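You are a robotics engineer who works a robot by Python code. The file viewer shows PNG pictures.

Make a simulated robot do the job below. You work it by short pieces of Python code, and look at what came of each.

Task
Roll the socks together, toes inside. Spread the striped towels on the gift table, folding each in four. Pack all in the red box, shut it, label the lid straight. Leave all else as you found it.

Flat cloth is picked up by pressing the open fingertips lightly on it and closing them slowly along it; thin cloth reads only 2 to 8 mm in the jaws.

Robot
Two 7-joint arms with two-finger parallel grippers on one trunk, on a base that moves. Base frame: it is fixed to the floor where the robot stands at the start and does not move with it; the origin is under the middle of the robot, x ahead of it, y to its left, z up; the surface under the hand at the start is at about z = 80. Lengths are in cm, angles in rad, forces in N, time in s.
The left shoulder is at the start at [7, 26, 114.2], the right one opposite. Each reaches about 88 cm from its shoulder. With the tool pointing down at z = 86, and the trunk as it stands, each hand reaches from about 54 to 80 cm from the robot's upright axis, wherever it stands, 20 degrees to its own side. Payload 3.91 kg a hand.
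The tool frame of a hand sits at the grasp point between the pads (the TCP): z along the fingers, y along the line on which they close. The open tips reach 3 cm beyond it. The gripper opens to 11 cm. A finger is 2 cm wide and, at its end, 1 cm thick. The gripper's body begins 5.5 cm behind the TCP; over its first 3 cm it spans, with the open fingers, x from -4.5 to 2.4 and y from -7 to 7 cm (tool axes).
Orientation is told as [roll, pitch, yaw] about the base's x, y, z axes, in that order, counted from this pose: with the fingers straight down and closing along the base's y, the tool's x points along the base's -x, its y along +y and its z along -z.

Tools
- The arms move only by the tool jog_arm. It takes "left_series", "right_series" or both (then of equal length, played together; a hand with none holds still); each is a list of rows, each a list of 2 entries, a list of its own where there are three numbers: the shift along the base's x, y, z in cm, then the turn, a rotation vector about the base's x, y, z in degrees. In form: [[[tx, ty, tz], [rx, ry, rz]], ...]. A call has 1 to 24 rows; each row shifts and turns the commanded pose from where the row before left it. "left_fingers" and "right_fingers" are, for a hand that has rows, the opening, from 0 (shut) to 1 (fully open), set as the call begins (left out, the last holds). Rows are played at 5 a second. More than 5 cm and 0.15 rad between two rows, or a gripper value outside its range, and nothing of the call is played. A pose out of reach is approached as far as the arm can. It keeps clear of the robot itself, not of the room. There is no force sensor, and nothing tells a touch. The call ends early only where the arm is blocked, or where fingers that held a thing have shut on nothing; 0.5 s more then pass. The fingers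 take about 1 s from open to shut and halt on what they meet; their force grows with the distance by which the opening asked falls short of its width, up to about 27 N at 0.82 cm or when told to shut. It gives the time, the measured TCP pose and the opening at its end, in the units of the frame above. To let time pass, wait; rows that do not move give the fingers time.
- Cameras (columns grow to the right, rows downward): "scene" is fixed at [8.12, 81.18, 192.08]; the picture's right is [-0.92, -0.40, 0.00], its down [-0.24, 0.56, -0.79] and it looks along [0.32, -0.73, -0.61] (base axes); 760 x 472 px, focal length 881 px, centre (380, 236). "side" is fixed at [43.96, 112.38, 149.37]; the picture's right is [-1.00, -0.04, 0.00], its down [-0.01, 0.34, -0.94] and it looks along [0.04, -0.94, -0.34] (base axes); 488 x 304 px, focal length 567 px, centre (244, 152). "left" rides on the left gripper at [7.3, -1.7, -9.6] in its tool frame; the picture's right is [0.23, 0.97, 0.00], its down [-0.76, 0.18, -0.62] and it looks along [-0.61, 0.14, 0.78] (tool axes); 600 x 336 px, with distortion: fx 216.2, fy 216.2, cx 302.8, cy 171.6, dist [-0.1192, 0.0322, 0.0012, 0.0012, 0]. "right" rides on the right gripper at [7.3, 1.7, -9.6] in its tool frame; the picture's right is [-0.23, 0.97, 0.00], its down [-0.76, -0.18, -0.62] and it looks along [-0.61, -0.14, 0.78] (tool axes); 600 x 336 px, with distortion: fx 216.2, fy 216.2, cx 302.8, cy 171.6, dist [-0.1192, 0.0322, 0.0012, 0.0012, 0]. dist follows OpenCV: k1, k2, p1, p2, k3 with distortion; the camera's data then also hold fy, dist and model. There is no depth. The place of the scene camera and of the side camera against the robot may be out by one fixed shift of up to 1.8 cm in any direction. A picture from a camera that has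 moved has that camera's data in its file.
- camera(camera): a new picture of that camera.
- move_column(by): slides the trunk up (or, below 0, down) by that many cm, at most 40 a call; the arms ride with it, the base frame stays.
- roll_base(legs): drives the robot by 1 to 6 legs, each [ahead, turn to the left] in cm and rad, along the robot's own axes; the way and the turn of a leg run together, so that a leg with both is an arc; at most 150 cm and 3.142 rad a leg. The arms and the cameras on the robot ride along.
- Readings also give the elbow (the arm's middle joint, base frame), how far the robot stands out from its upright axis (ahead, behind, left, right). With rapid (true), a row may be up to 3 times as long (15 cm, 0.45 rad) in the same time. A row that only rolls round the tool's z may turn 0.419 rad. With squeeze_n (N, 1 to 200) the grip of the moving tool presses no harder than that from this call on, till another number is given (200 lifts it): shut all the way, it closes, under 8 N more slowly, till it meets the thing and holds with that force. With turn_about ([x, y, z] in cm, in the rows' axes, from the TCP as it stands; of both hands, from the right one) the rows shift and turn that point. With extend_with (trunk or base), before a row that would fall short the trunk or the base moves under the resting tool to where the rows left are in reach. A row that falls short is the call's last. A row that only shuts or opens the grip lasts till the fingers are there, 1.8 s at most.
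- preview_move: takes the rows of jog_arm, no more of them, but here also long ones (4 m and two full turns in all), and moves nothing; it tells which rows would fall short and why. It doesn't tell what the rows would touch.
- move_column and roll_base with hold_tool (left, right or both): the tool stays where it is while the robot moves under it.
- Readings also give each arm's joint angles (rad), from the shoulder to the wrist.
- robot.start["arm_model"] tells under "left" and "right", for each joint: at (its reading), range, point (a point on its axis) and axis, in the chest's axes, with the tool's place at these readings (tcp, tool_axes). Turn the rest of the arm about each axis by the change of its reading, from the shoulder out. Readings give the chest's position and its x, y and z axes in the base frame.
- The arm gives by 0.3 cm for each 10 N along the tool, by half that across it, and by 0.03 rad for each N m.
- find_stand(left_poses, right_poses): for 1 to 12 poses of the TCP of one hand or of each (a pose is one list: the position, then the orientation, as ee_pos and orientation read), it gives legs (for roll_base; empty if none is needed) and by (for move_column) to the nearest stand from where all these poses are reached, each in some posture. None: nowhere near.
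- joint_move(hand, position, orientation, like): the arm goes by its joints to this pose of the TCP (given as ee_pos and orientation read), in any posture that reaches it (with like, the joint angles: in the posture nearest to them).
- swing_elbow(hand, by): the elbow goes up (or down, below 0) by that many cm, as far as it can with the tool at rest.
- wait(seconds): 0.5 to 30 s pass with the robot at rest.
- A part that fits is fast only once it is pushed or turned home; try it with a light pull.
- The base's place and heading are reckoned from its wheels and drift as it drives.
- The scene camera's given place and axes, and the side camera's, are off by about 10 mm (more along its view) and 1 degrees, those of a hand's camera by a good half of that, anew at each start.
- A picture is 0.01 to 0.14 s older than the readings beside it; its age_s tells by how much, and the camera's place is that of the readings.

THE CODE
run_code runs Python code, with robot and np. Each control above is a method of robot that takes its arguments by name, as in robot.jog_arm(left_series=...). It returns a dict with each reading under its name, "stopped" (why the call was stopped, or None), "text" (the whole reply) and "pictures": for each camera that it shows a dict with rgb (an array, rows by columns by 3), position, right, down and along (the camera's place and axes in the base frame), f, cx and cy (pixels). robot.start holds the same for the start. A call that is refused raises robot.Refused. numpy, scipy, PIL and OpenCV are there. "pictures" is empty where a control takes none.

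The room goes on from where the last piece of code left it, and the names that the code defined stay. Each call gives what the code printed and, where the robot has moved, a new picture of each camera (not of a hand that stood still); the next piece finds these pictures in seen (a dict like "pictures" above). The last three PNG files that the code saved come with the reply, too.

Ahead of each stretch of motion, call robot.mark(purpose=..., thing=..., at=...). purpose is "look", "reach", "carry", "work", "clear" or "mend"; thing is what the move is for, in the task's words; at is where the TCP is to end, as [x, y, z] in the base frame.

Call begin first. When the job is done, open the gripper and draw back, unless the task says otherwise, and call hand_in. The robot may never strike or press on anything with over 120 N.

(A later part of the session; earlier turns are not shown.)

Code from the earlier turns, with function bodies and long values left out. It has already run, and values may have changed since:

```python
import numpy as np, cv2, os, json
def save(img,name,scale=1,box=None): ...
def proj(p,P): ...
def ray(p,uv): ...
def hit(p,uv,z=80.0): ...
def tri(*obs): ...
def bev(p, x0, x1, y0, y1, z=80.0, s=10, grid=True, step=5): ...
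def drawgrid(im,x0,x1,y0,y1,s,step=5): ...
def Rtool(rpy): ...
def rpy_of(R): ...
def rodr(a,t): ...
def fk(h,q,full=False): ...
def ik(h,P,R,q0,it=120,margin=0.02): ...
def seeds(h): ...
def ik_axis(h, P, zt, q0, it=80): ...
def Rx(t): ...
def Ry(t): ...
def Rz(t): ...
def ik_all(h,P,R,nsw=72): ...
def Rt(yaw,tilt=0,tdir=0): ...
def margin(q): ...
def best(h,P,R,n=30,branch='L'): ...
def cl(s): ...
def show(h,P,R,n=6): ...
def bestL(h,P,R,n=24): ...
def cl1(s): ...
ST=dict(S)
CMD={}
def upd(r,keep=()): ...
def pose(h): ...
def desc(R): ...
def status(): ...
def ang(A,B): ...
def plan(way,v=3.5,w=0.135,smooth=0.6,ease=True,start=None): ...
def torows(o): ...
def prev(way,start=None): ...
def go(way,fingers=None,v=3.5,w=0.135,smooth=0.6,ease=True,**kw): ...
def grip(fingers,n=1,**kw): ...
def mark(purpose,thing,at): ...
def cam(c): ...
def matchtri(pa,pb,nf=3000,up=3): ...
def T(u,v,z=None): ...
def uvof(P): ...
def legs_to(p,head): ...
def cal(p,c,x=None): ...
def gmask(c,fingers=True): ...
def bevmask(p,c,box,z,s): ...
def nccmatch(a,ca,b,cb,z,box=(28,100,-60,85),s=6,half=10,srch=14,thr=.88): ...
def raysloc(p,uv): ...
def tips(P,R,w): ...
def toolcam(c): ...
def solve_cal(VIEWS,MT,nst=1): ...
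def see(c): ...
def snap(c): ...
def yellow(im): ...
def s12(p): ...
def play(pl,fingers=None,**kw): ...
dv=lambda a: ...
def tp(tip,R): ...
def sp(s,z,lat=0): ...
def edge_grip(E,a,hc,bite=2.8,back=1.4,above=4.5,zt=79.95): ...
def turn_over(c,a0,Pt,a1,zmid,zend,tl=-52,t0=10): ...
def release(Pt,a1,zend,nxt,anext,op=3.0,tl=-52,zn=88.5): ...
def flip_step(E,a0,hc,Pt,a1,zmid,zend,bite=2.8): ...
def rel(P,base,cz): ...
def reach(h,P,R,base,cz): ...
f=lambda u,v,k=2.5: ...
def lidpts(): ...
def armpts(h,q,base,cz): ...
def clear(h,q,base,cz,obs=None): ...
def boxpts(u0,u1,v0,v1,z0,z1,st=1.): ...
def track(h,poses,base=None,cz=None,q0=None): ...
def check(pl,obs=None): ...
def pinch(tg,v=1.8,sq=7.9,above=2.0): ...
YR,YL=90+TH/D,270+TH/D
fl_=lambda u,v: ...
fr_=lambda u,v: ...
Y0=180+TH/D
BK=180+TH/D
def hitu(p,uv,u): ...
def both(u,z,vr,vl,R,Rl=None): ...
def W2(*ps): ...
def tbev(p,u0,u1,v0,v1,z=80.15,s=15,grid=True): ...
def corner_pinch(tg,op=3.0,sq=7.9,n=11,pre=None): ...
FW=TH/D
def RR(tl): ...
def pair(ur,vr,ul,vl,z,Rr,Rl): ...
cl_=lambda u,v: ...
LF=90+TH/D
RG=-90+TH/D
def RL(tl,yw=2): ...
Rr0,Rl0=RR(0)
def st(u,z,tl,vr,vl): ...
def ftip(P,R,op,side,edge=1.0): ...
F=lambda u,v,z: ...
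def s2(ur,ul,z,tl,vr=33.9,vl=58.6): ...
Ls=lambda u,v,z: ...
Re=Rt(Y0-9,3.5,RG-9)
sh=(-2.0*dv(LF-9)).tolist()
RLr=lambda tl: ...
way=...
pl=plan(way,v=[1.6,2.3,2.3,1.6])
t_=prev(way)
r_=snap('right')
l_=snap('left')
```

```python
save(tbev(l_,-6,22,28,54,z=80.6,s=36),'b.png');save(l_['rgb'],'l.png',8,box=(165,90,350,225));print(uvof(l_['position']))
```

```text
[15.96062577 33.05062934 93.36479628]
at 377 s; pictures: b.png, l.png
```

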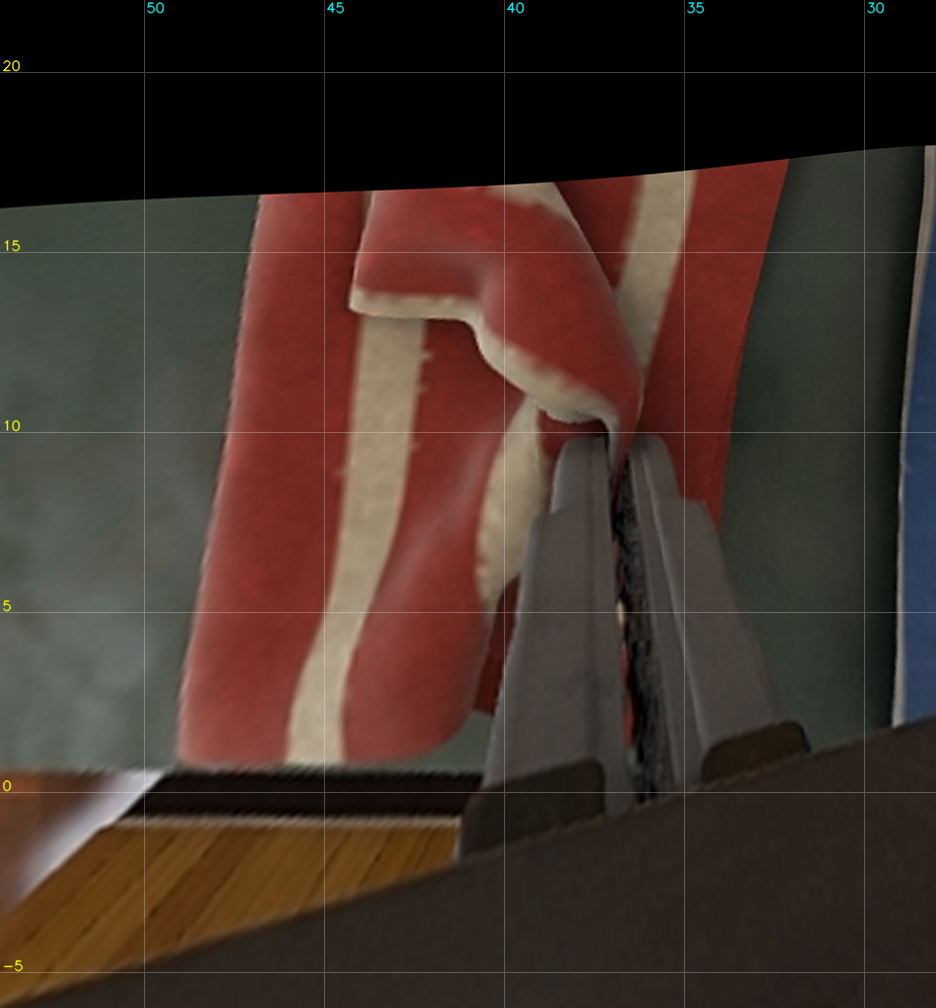

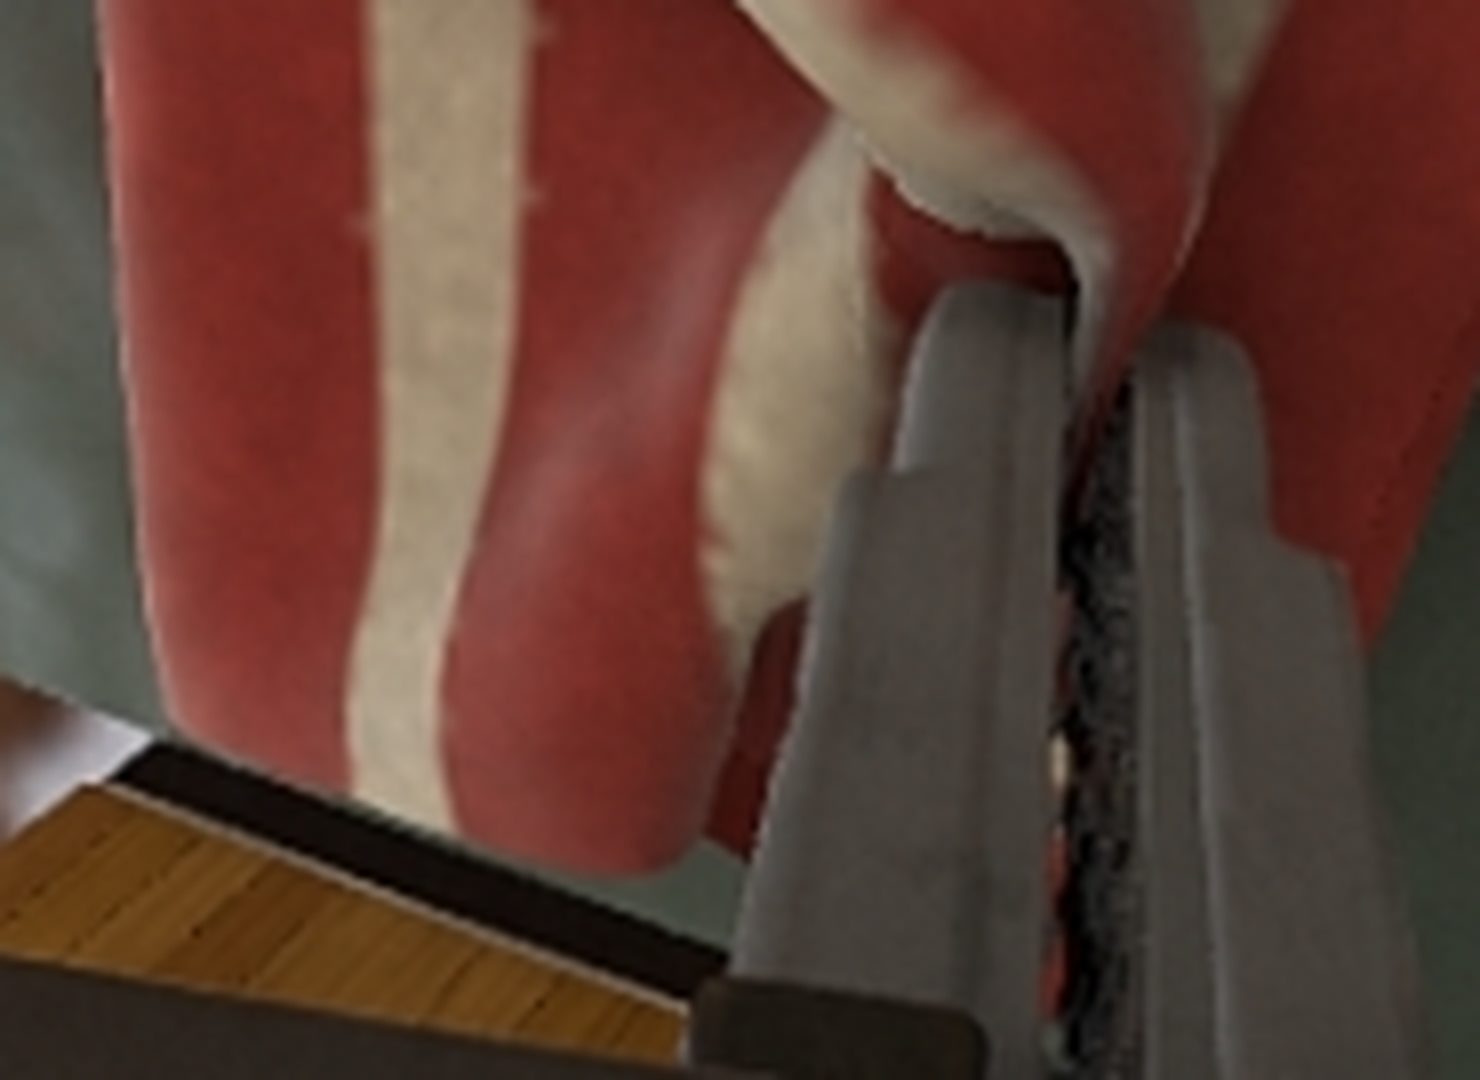

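```python
go({'left':[tp(T(9.45,36.3,81.45),RLr(17))]},v=.6,w=.08,ease=False,smooth=.1)
way={'left':[tp(T(9.1,33.2,81.0),RLr(4)),tp(T(9.0,33.2,83.5),RLr(2)),tp(T(13,39,91),RLr(0))]}
t_=prev(way);assert 'every row' in t_
go(way,fingers={'left':2.0},v=[1.0,1.8,2.8],w=.1,ease=False,smooth=.2)
r_=snap('right');l_=snap('left');save(l_['rgb'],'l.png',4,box=(130,0,480,230))
save(tbev(l_,-4,24,26,54,z=80.6,s=32),'b.png');print(uvof(l_['position']))
```

```text
preview: every row is in reach
[ 19.82827926  39.35616333 103.08892057]
at 379 s; pictures: scene, left, side, l.png, b.png
```

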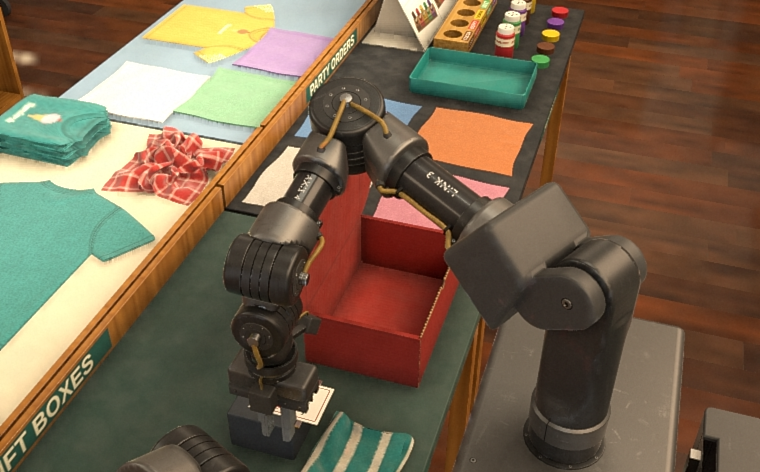

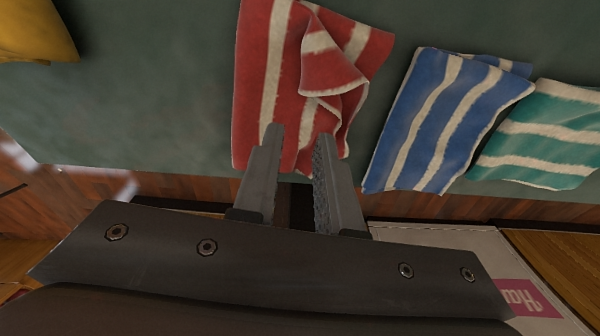

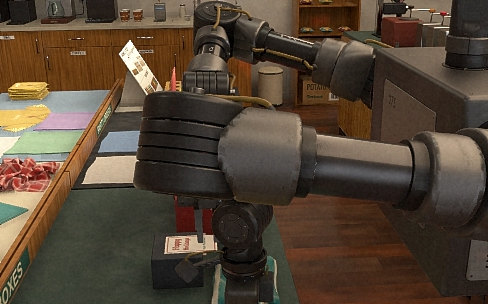

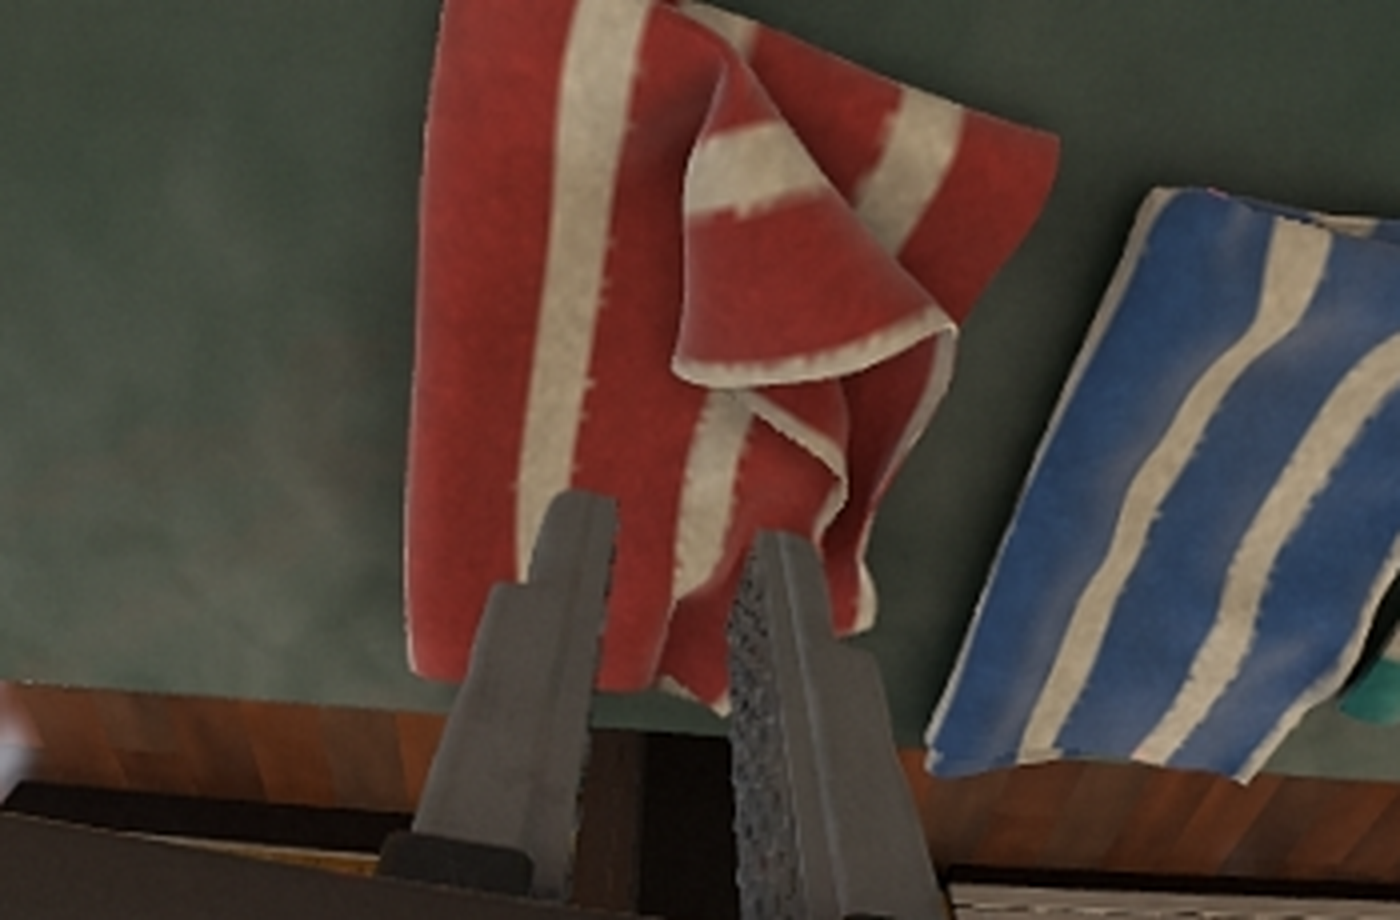

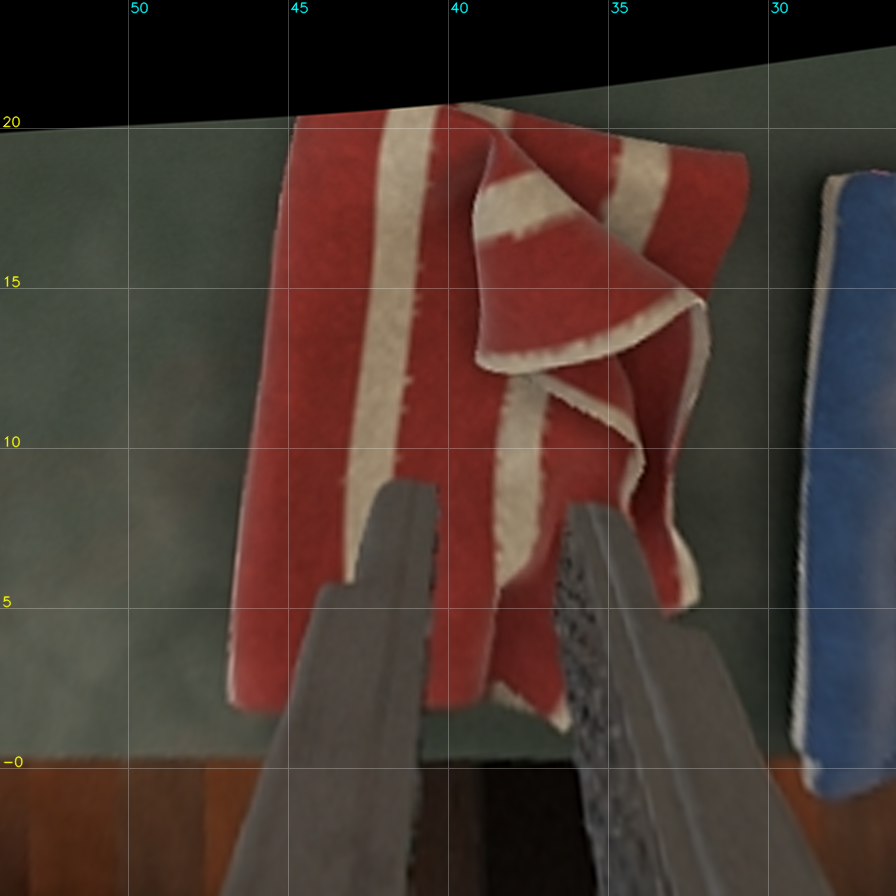

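```python
mark('mend','red striped towel',T(19.8,32.3,85))
Rq=Rt(Y0-7)
Lq=lambda u,v,z:tp(T(u,v,z),Rq)
way={'left':[Lq(11.0,40.3,84),Lq(11.0,40.2,80.95),Lq(14.3,37.8,81.2),Lq(16.8,35.2,82.6),Lq(19.6,32.5,82.4),Lq(19.5,32.8,84.5),Lq(12,43,89)]}
t_=prev(way);assert 'every row' in t_
go(way,fingers={'left':0},v=[2.5,1.4,1.3,1.3,1.4,2,3],smooth=.3)
r_=snap('right');l_=snap('left');save(l_['rgb'],'l.png',5,box=(220,0,500,220))
save(tbev(l_,-4,24,26,54,z=80.6,s=32),'b.png');print(uvof(l_['position']))
```

```text
preview: every row is in reach
[ 18.90016364  43.45466415 100.99914007]
at 384 s; pictures: scene, left, side, l.png, b.png
```

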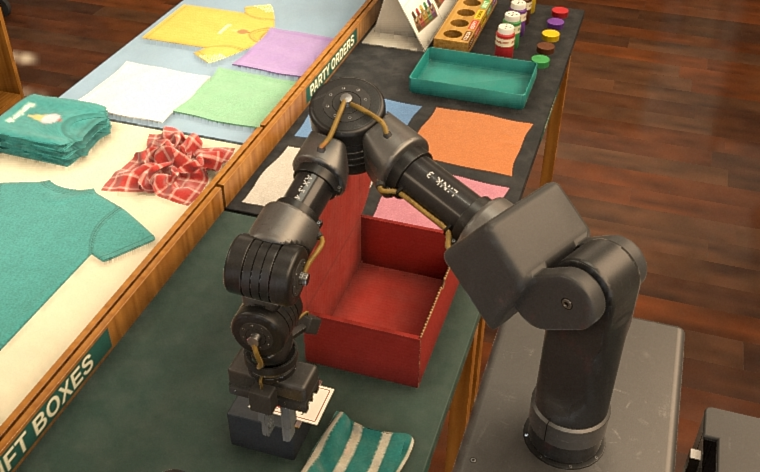

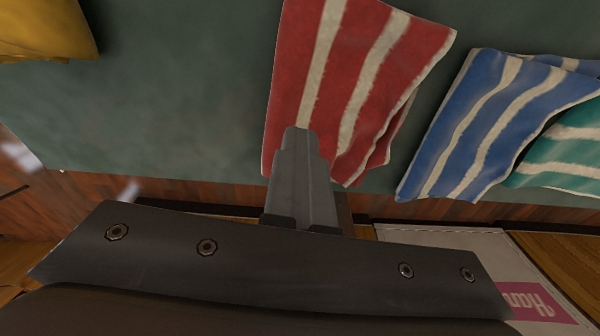

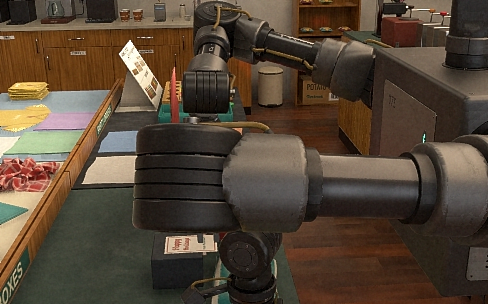

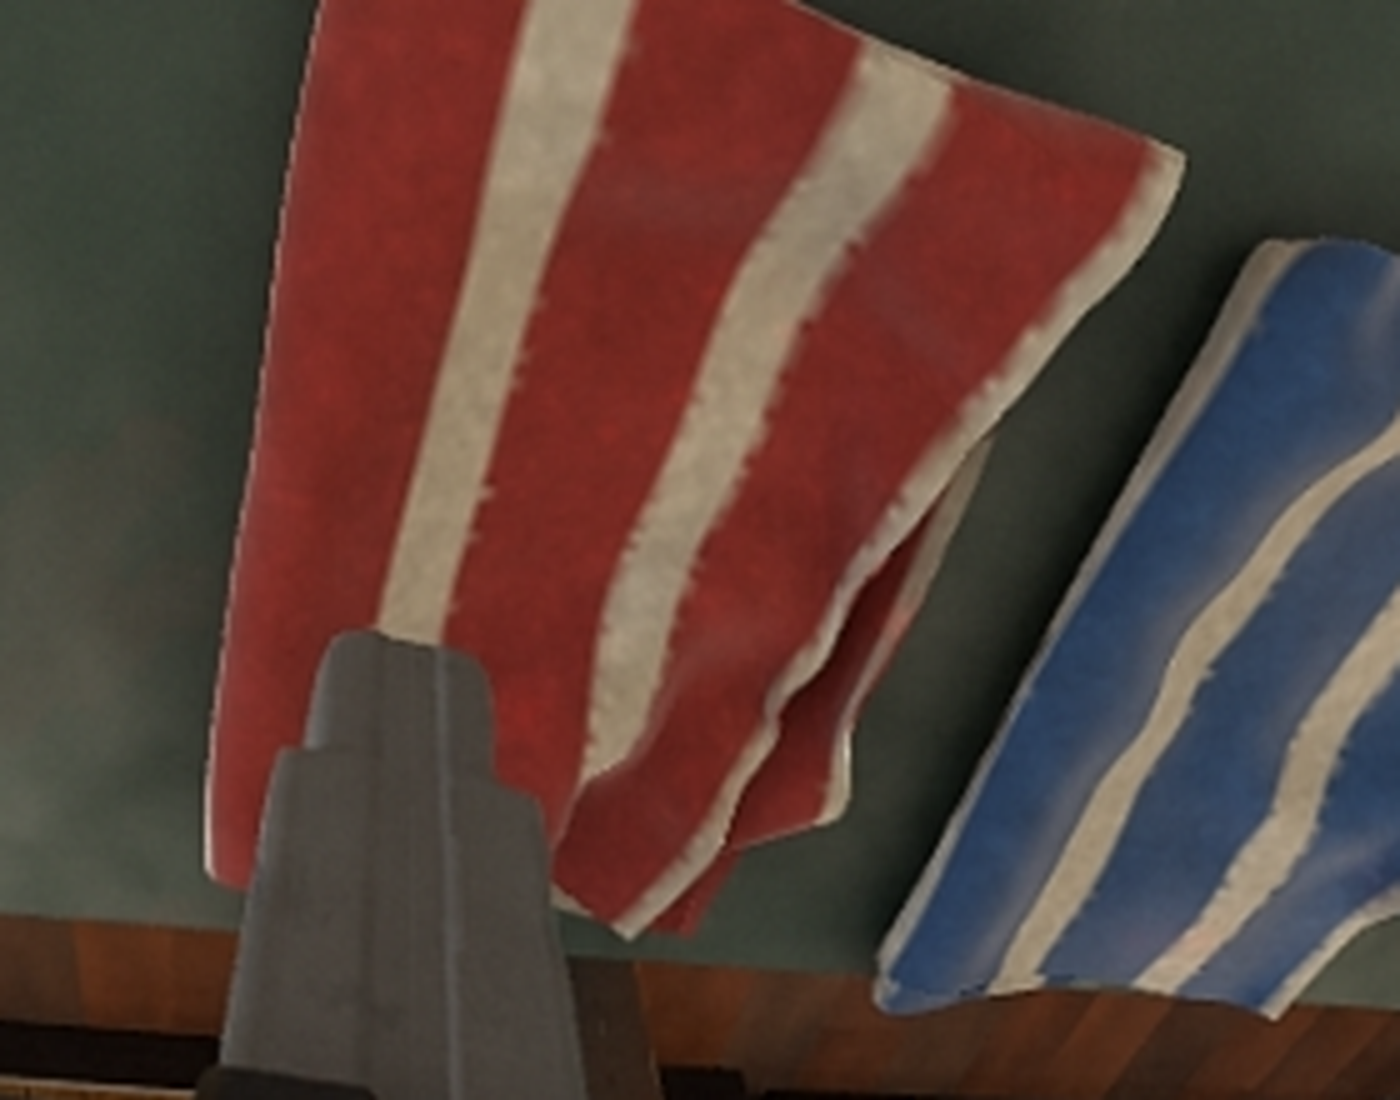

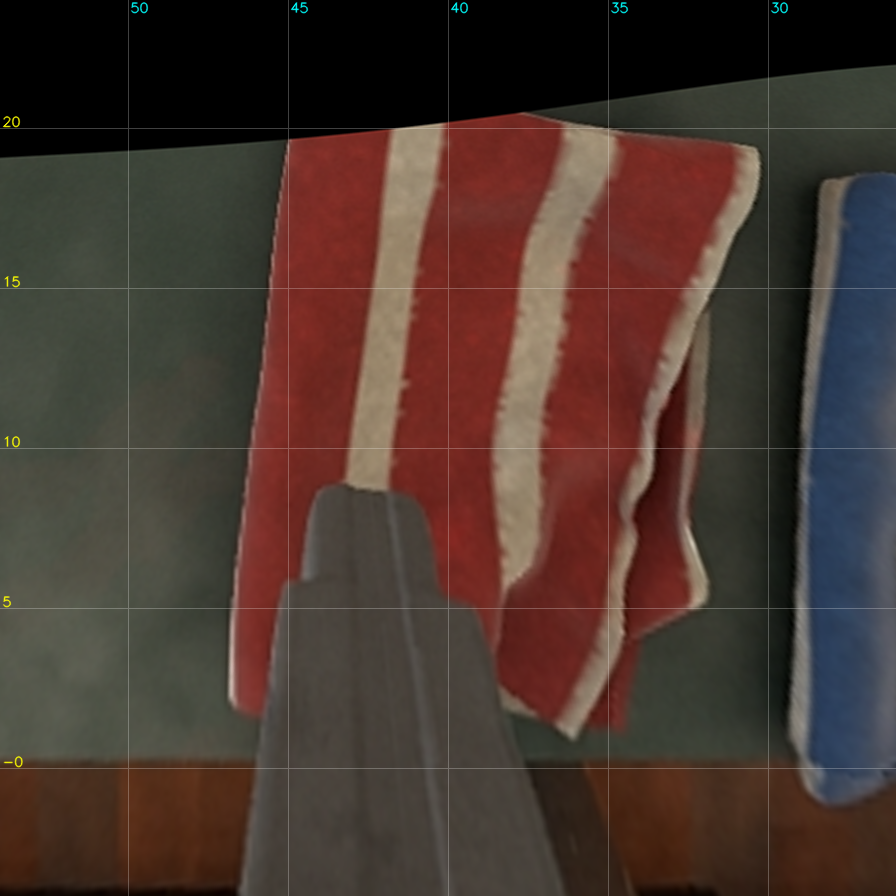

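```python
mark('mend','striped towels',T(12.5,39.5,83.3))
def s3(ur,ul,z): return tp(T(ur,22.3,z),Rr0),tp(T(ul,39.5,z),Rq)
way=W2((tp(T(13,20,87),Rr0),tp(T(11.7,40.5,85),Rq)),s3(11.2,11.5,82.3),s3(11.2,11.5,80.27))
t_=prev({h:way[h]+W2(s3(2.9,2.6,80.27))[h] for h in way});assert 'every row' in t_
go(way,fingers={'left':5.0,'right':2.0},v=[3.5,2.5,1.2],smooth=.4)
print([(pose(h)[0]-CMD[h][0]).round(2) for h in('right','left')])
go(W2(s3(2.9,2.6,80.27)),v=1.5)
r_=snap('right');l_=snap('left');save(np.hstack([l_['rgb'][0:220,150:500],r_['rgb'][0:220,130:480]]),'a.png',2)
go(W2(s3(13.2,12.5,80.27)),v=1.4)
mark('reach','blue striped towel',T(19,22.3,90))
go({'right':[tp(T(13.2,22.3,83),Rr0),tp(T(19,22.3,88),Rr0)],'left':[tp(T(12.5,39.5,83),Rq),tp(T(14,45,90),Rq)]},v=[1.8,3],smooth=.3)
r_=snap('right');l_=snap('left');save(l_['rgb'],'l.png',4,box=(220,0,580,220))
save(np.hstack([tbev(l_,-4,26,26,50,z=80.6,s=28),tbev(r_,-4,26,10,36,z=80.6,s=28)]),'b.png')
```

```text
preview: every row is in reach
[array([-0.05, -0.14,  0.1 ]), array([-0.06, -0.09,  0.1 ])]
at 393 s; pictures: scene, right, left, side, a.png, l.png, b.png
```

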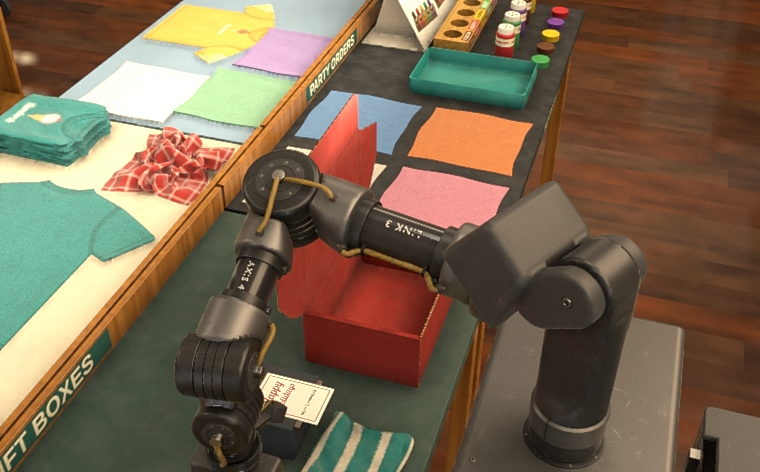

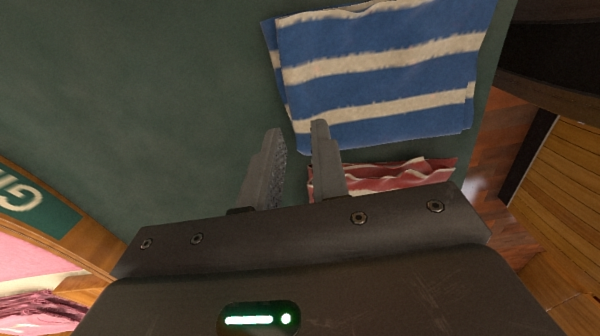

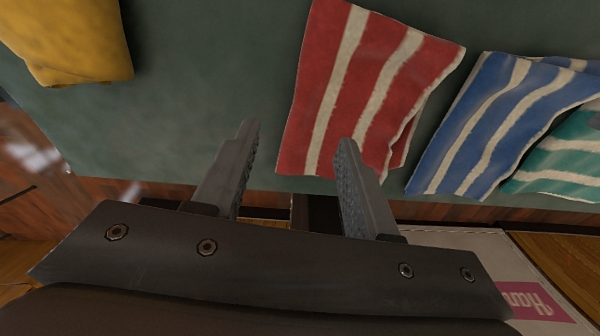

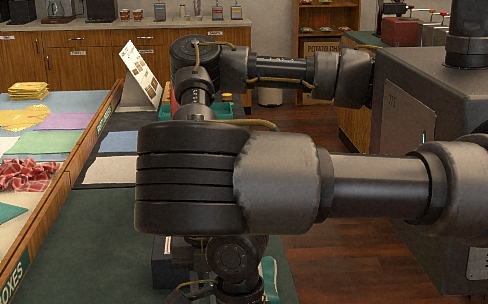

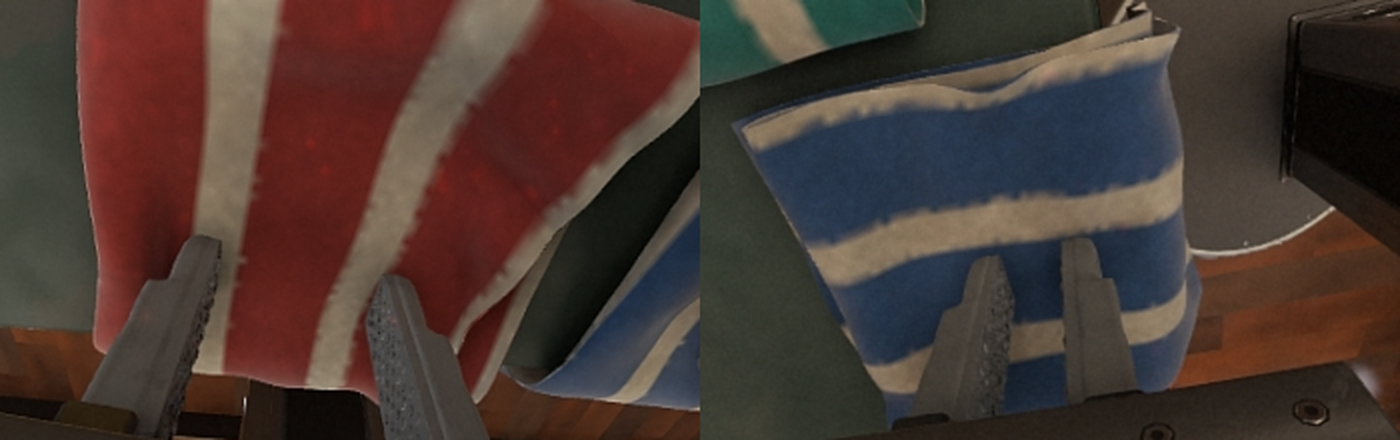

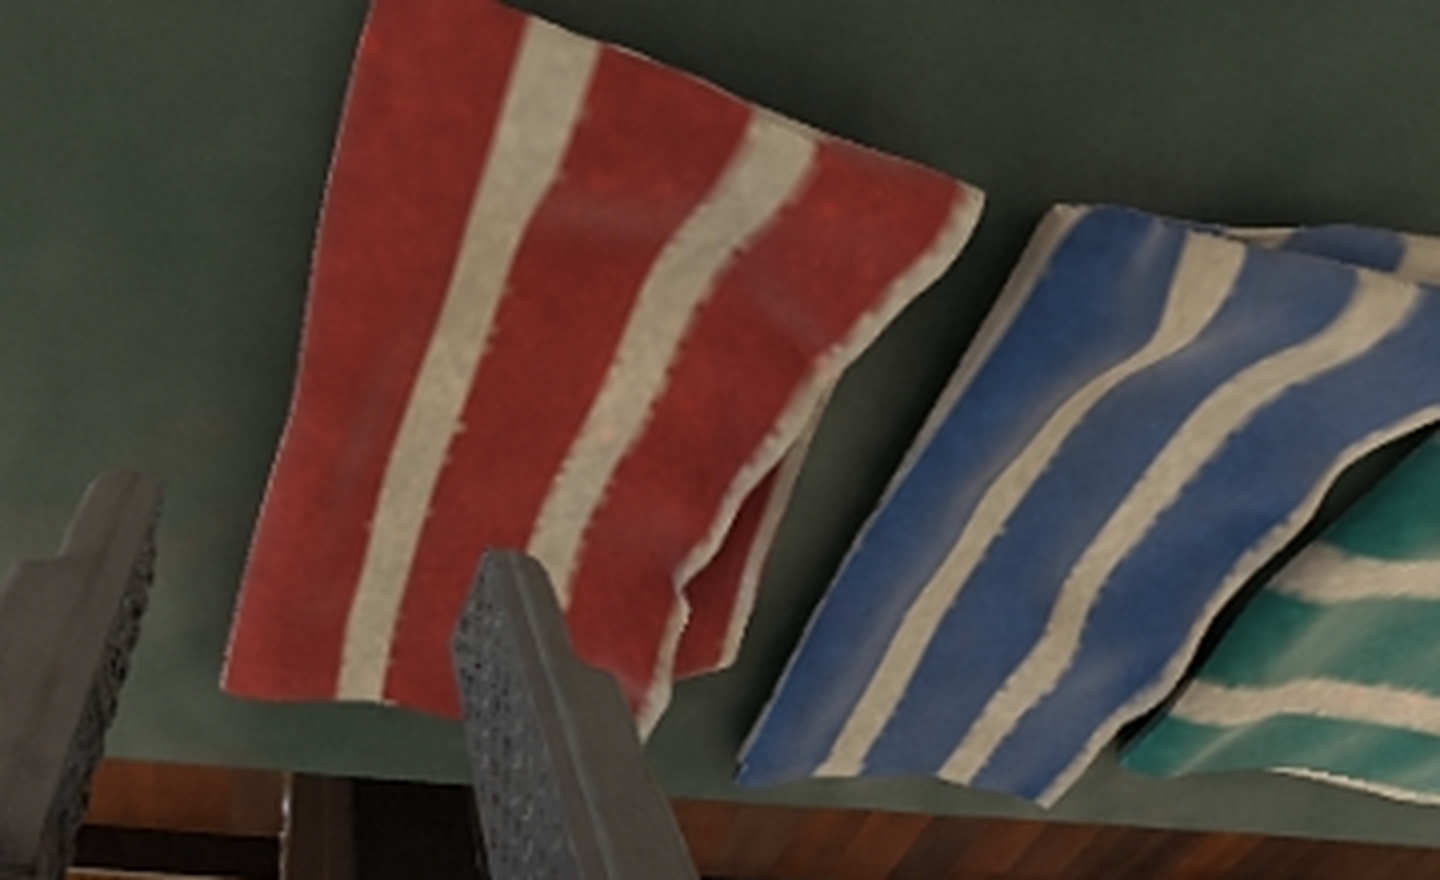

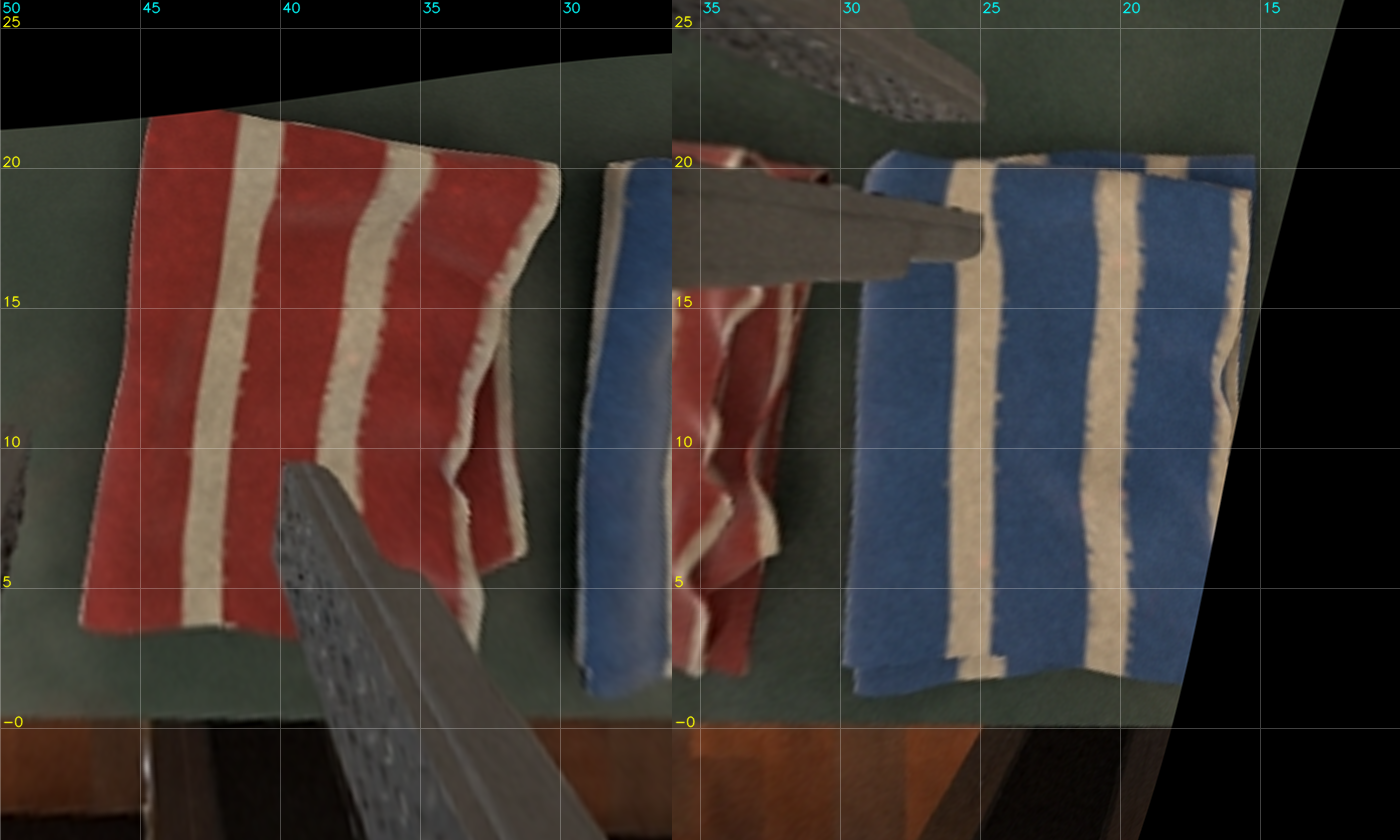

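```python
save(r_['rgb'],'r.png',12,box=(350,140,475,205));save(l_['rgb'],'l.png',14,box=(360,115,440,200));print(uvof(r_['position']),uvof(l_['position']))
print(uvof(tri((l_,(220+735/4,665/4)),(r_,tuple(proj(r_,T(6.2,32.2,80.6)))))[0]))
```

```text
[ 16.60168189  15.27052709 101.18420912] [ 20.83957066  45.37375773 101.98929696]
[ 6.67632304 31.50603324 81.4       ]
at 393 s; pictures: r.png, l.png
```

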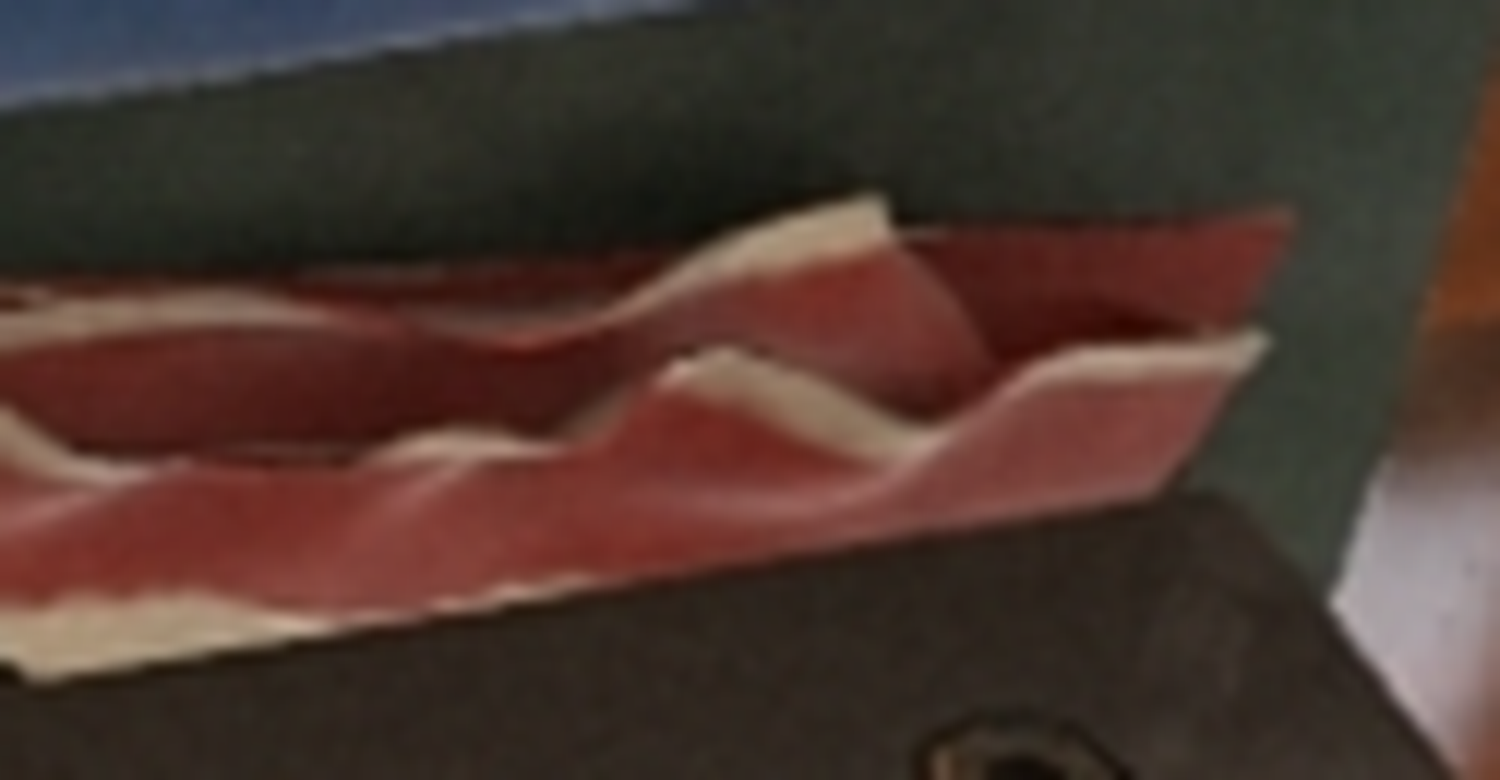

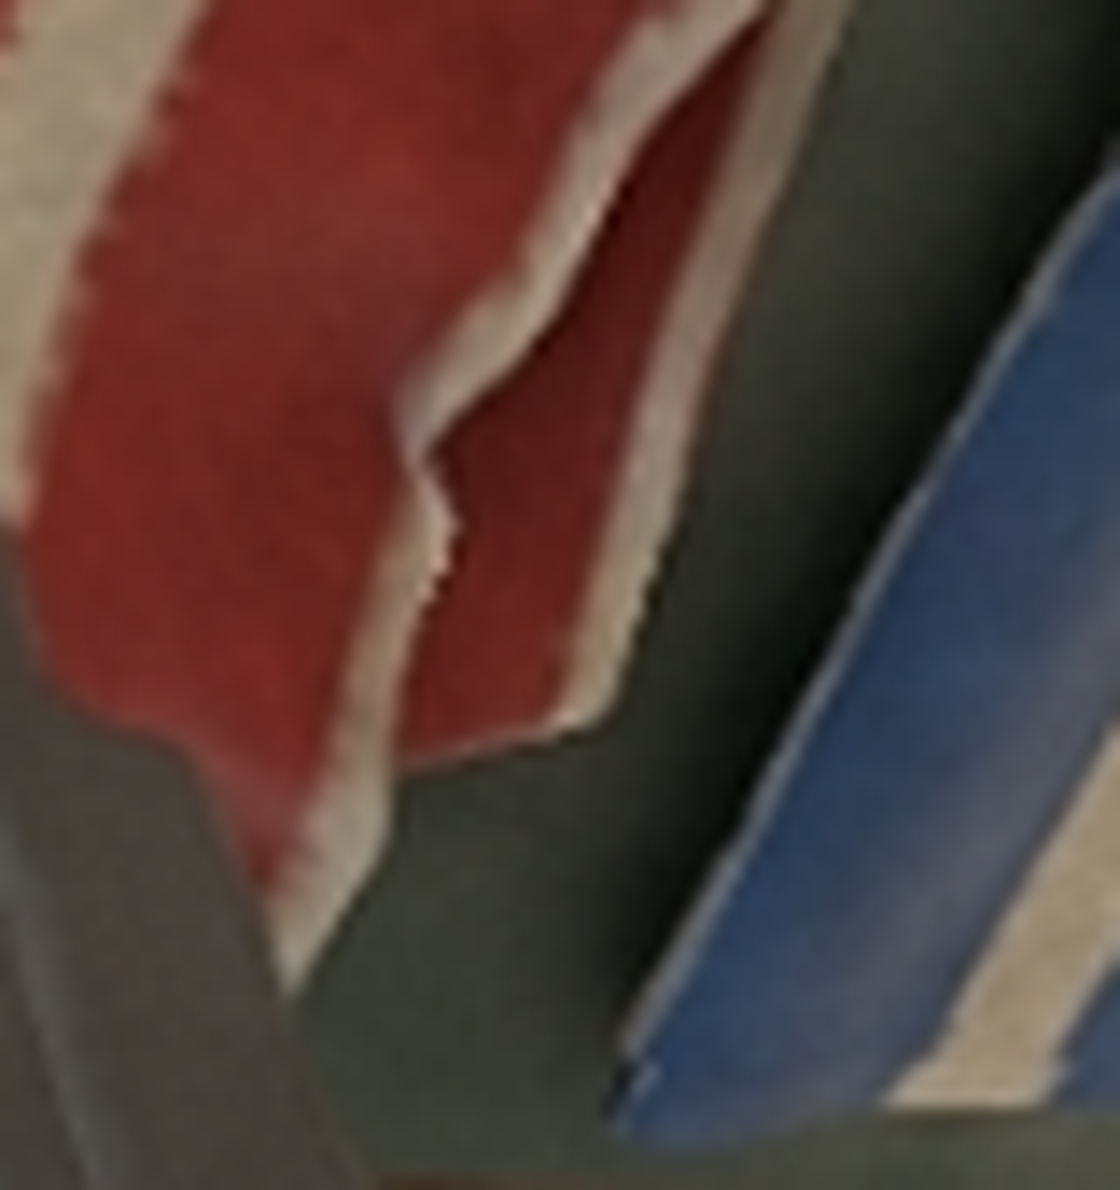

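```python
mark('reach','red striped towel',T(19.8,37.6,83))
way={'right':[tp(T(19.8,28,89),Rt(YR-3)),tp(T(20.5,37,87.5),Rt(YR-8,5,BK-8))],'left':[tp(T(16,54,93),Rt(Y0-3)),tp(T(19,65,95),Rt(Y0))]}
t_=prev(way);assert 'every row' in t_
go(way,fingers={'right':4.8,'left':11},v=3.5)
r_=snap('right');l_=snap('left');LS=l_;save(r_['rgb'],'r.png',2.5)
save(np.hstack([tbev(l_,-4,28,26,78,z=80.6,s=18),tbev(r_,-4,28,26,50,z=81,s=18)]),'b.png')
```

```text
preview: every row is in reach
at 395 s; pictures: scene, right, left, side, r.png, b.png
```

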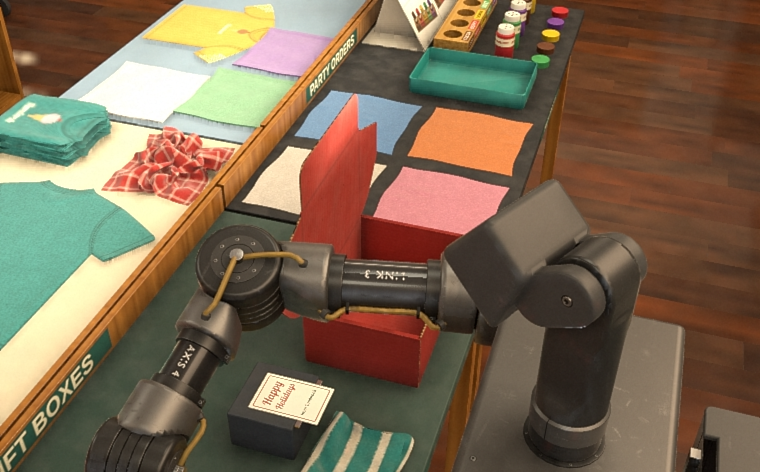

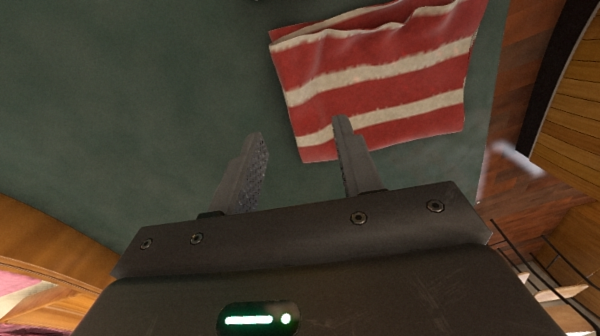

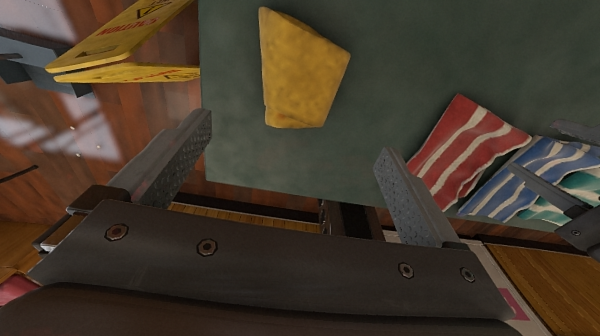

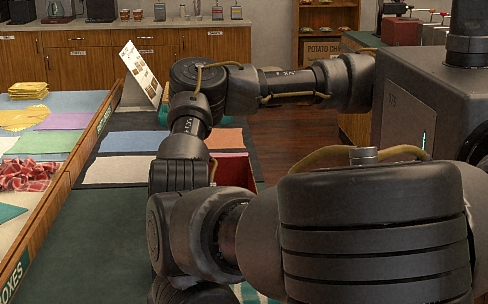

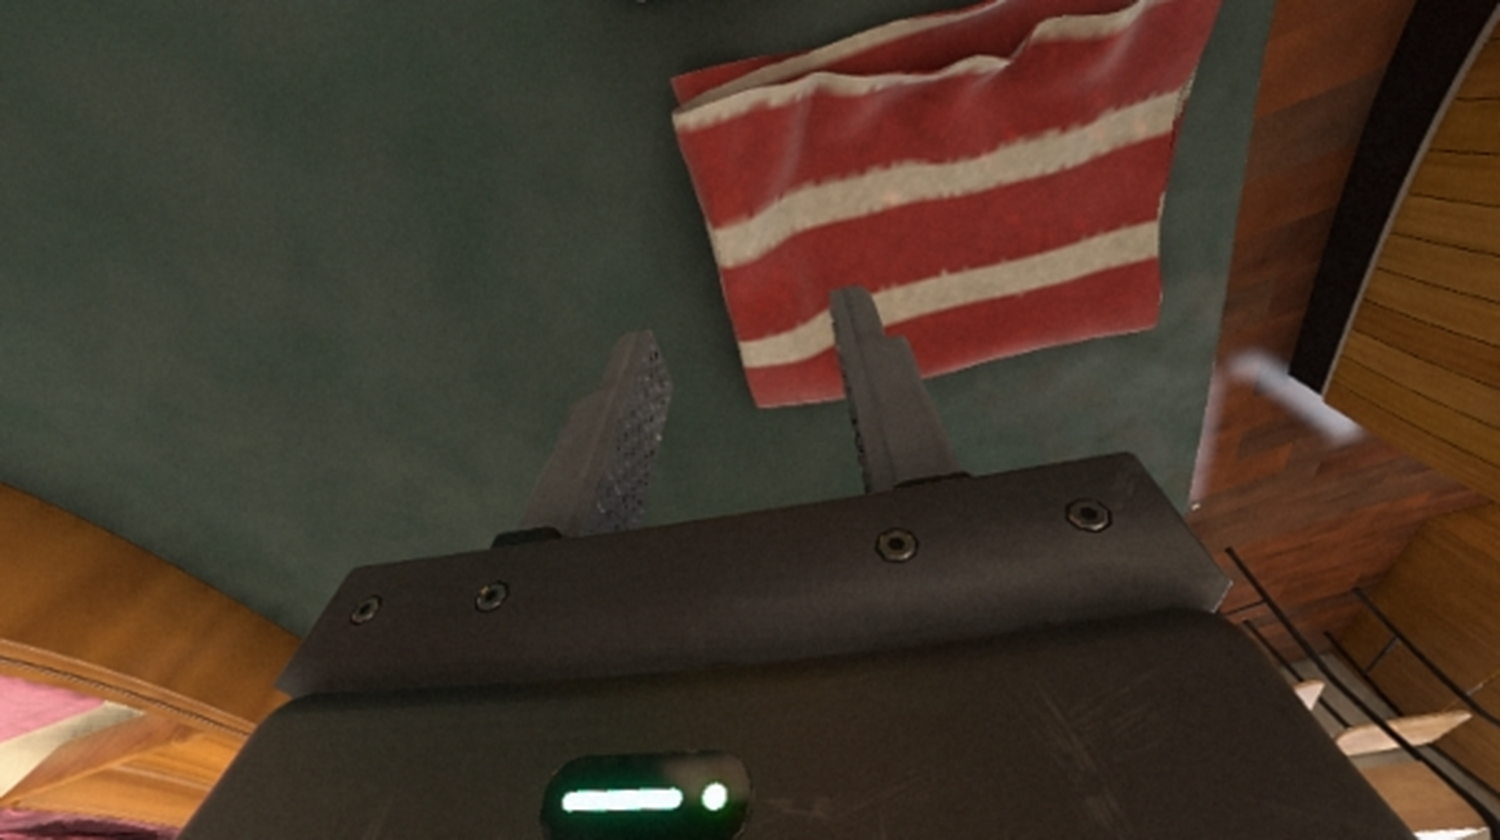

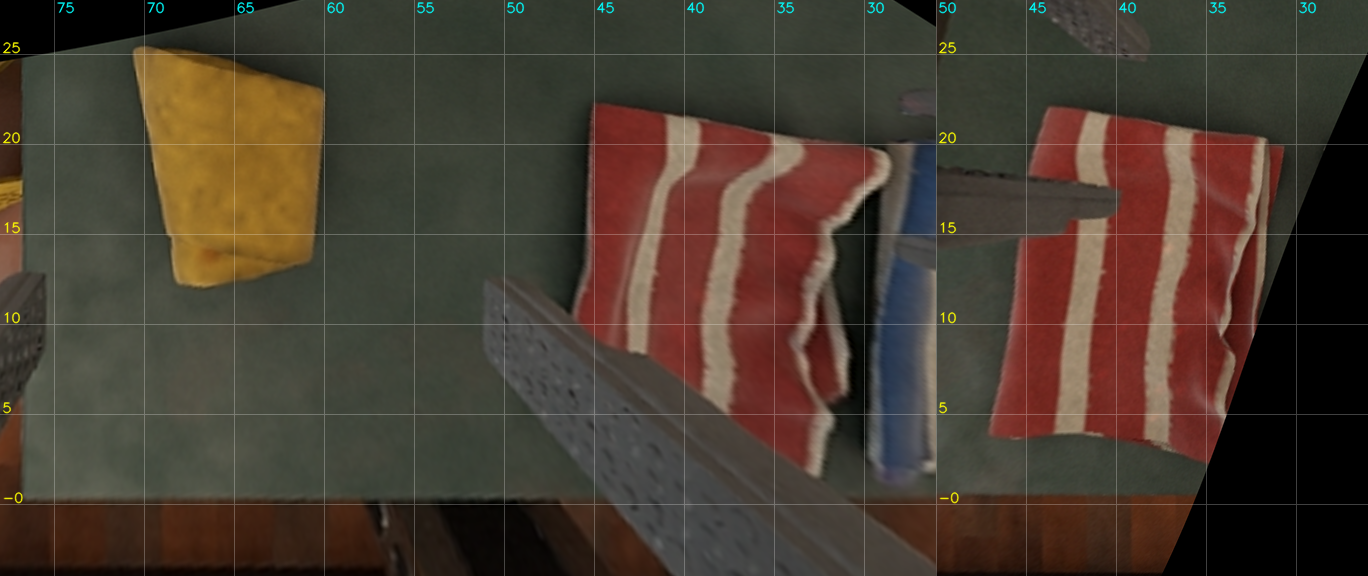

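```python
Re=Rt(YR-8,5,BK-8)
corner_pinch({'right':(T(19.9,37.7),Re,80.13,(-2.3*dv(FW-8)).tolist())},op=4.8,n=15)
grip({'right':0},squeeze_n=22);print(ST['right_grip_width'])
r_=snap('right');save(r_['rgb'],'r.png',2.5)
```

```text
press {'right': [-0.08, -0.08, 0.13]}
grip {'right': 1.22} press {'right': [0.01, 0.04, 0.13]} dt 3.3999999999999773
1.07
at 401 s; pictures: scene, right, side, a.png, r.png
```

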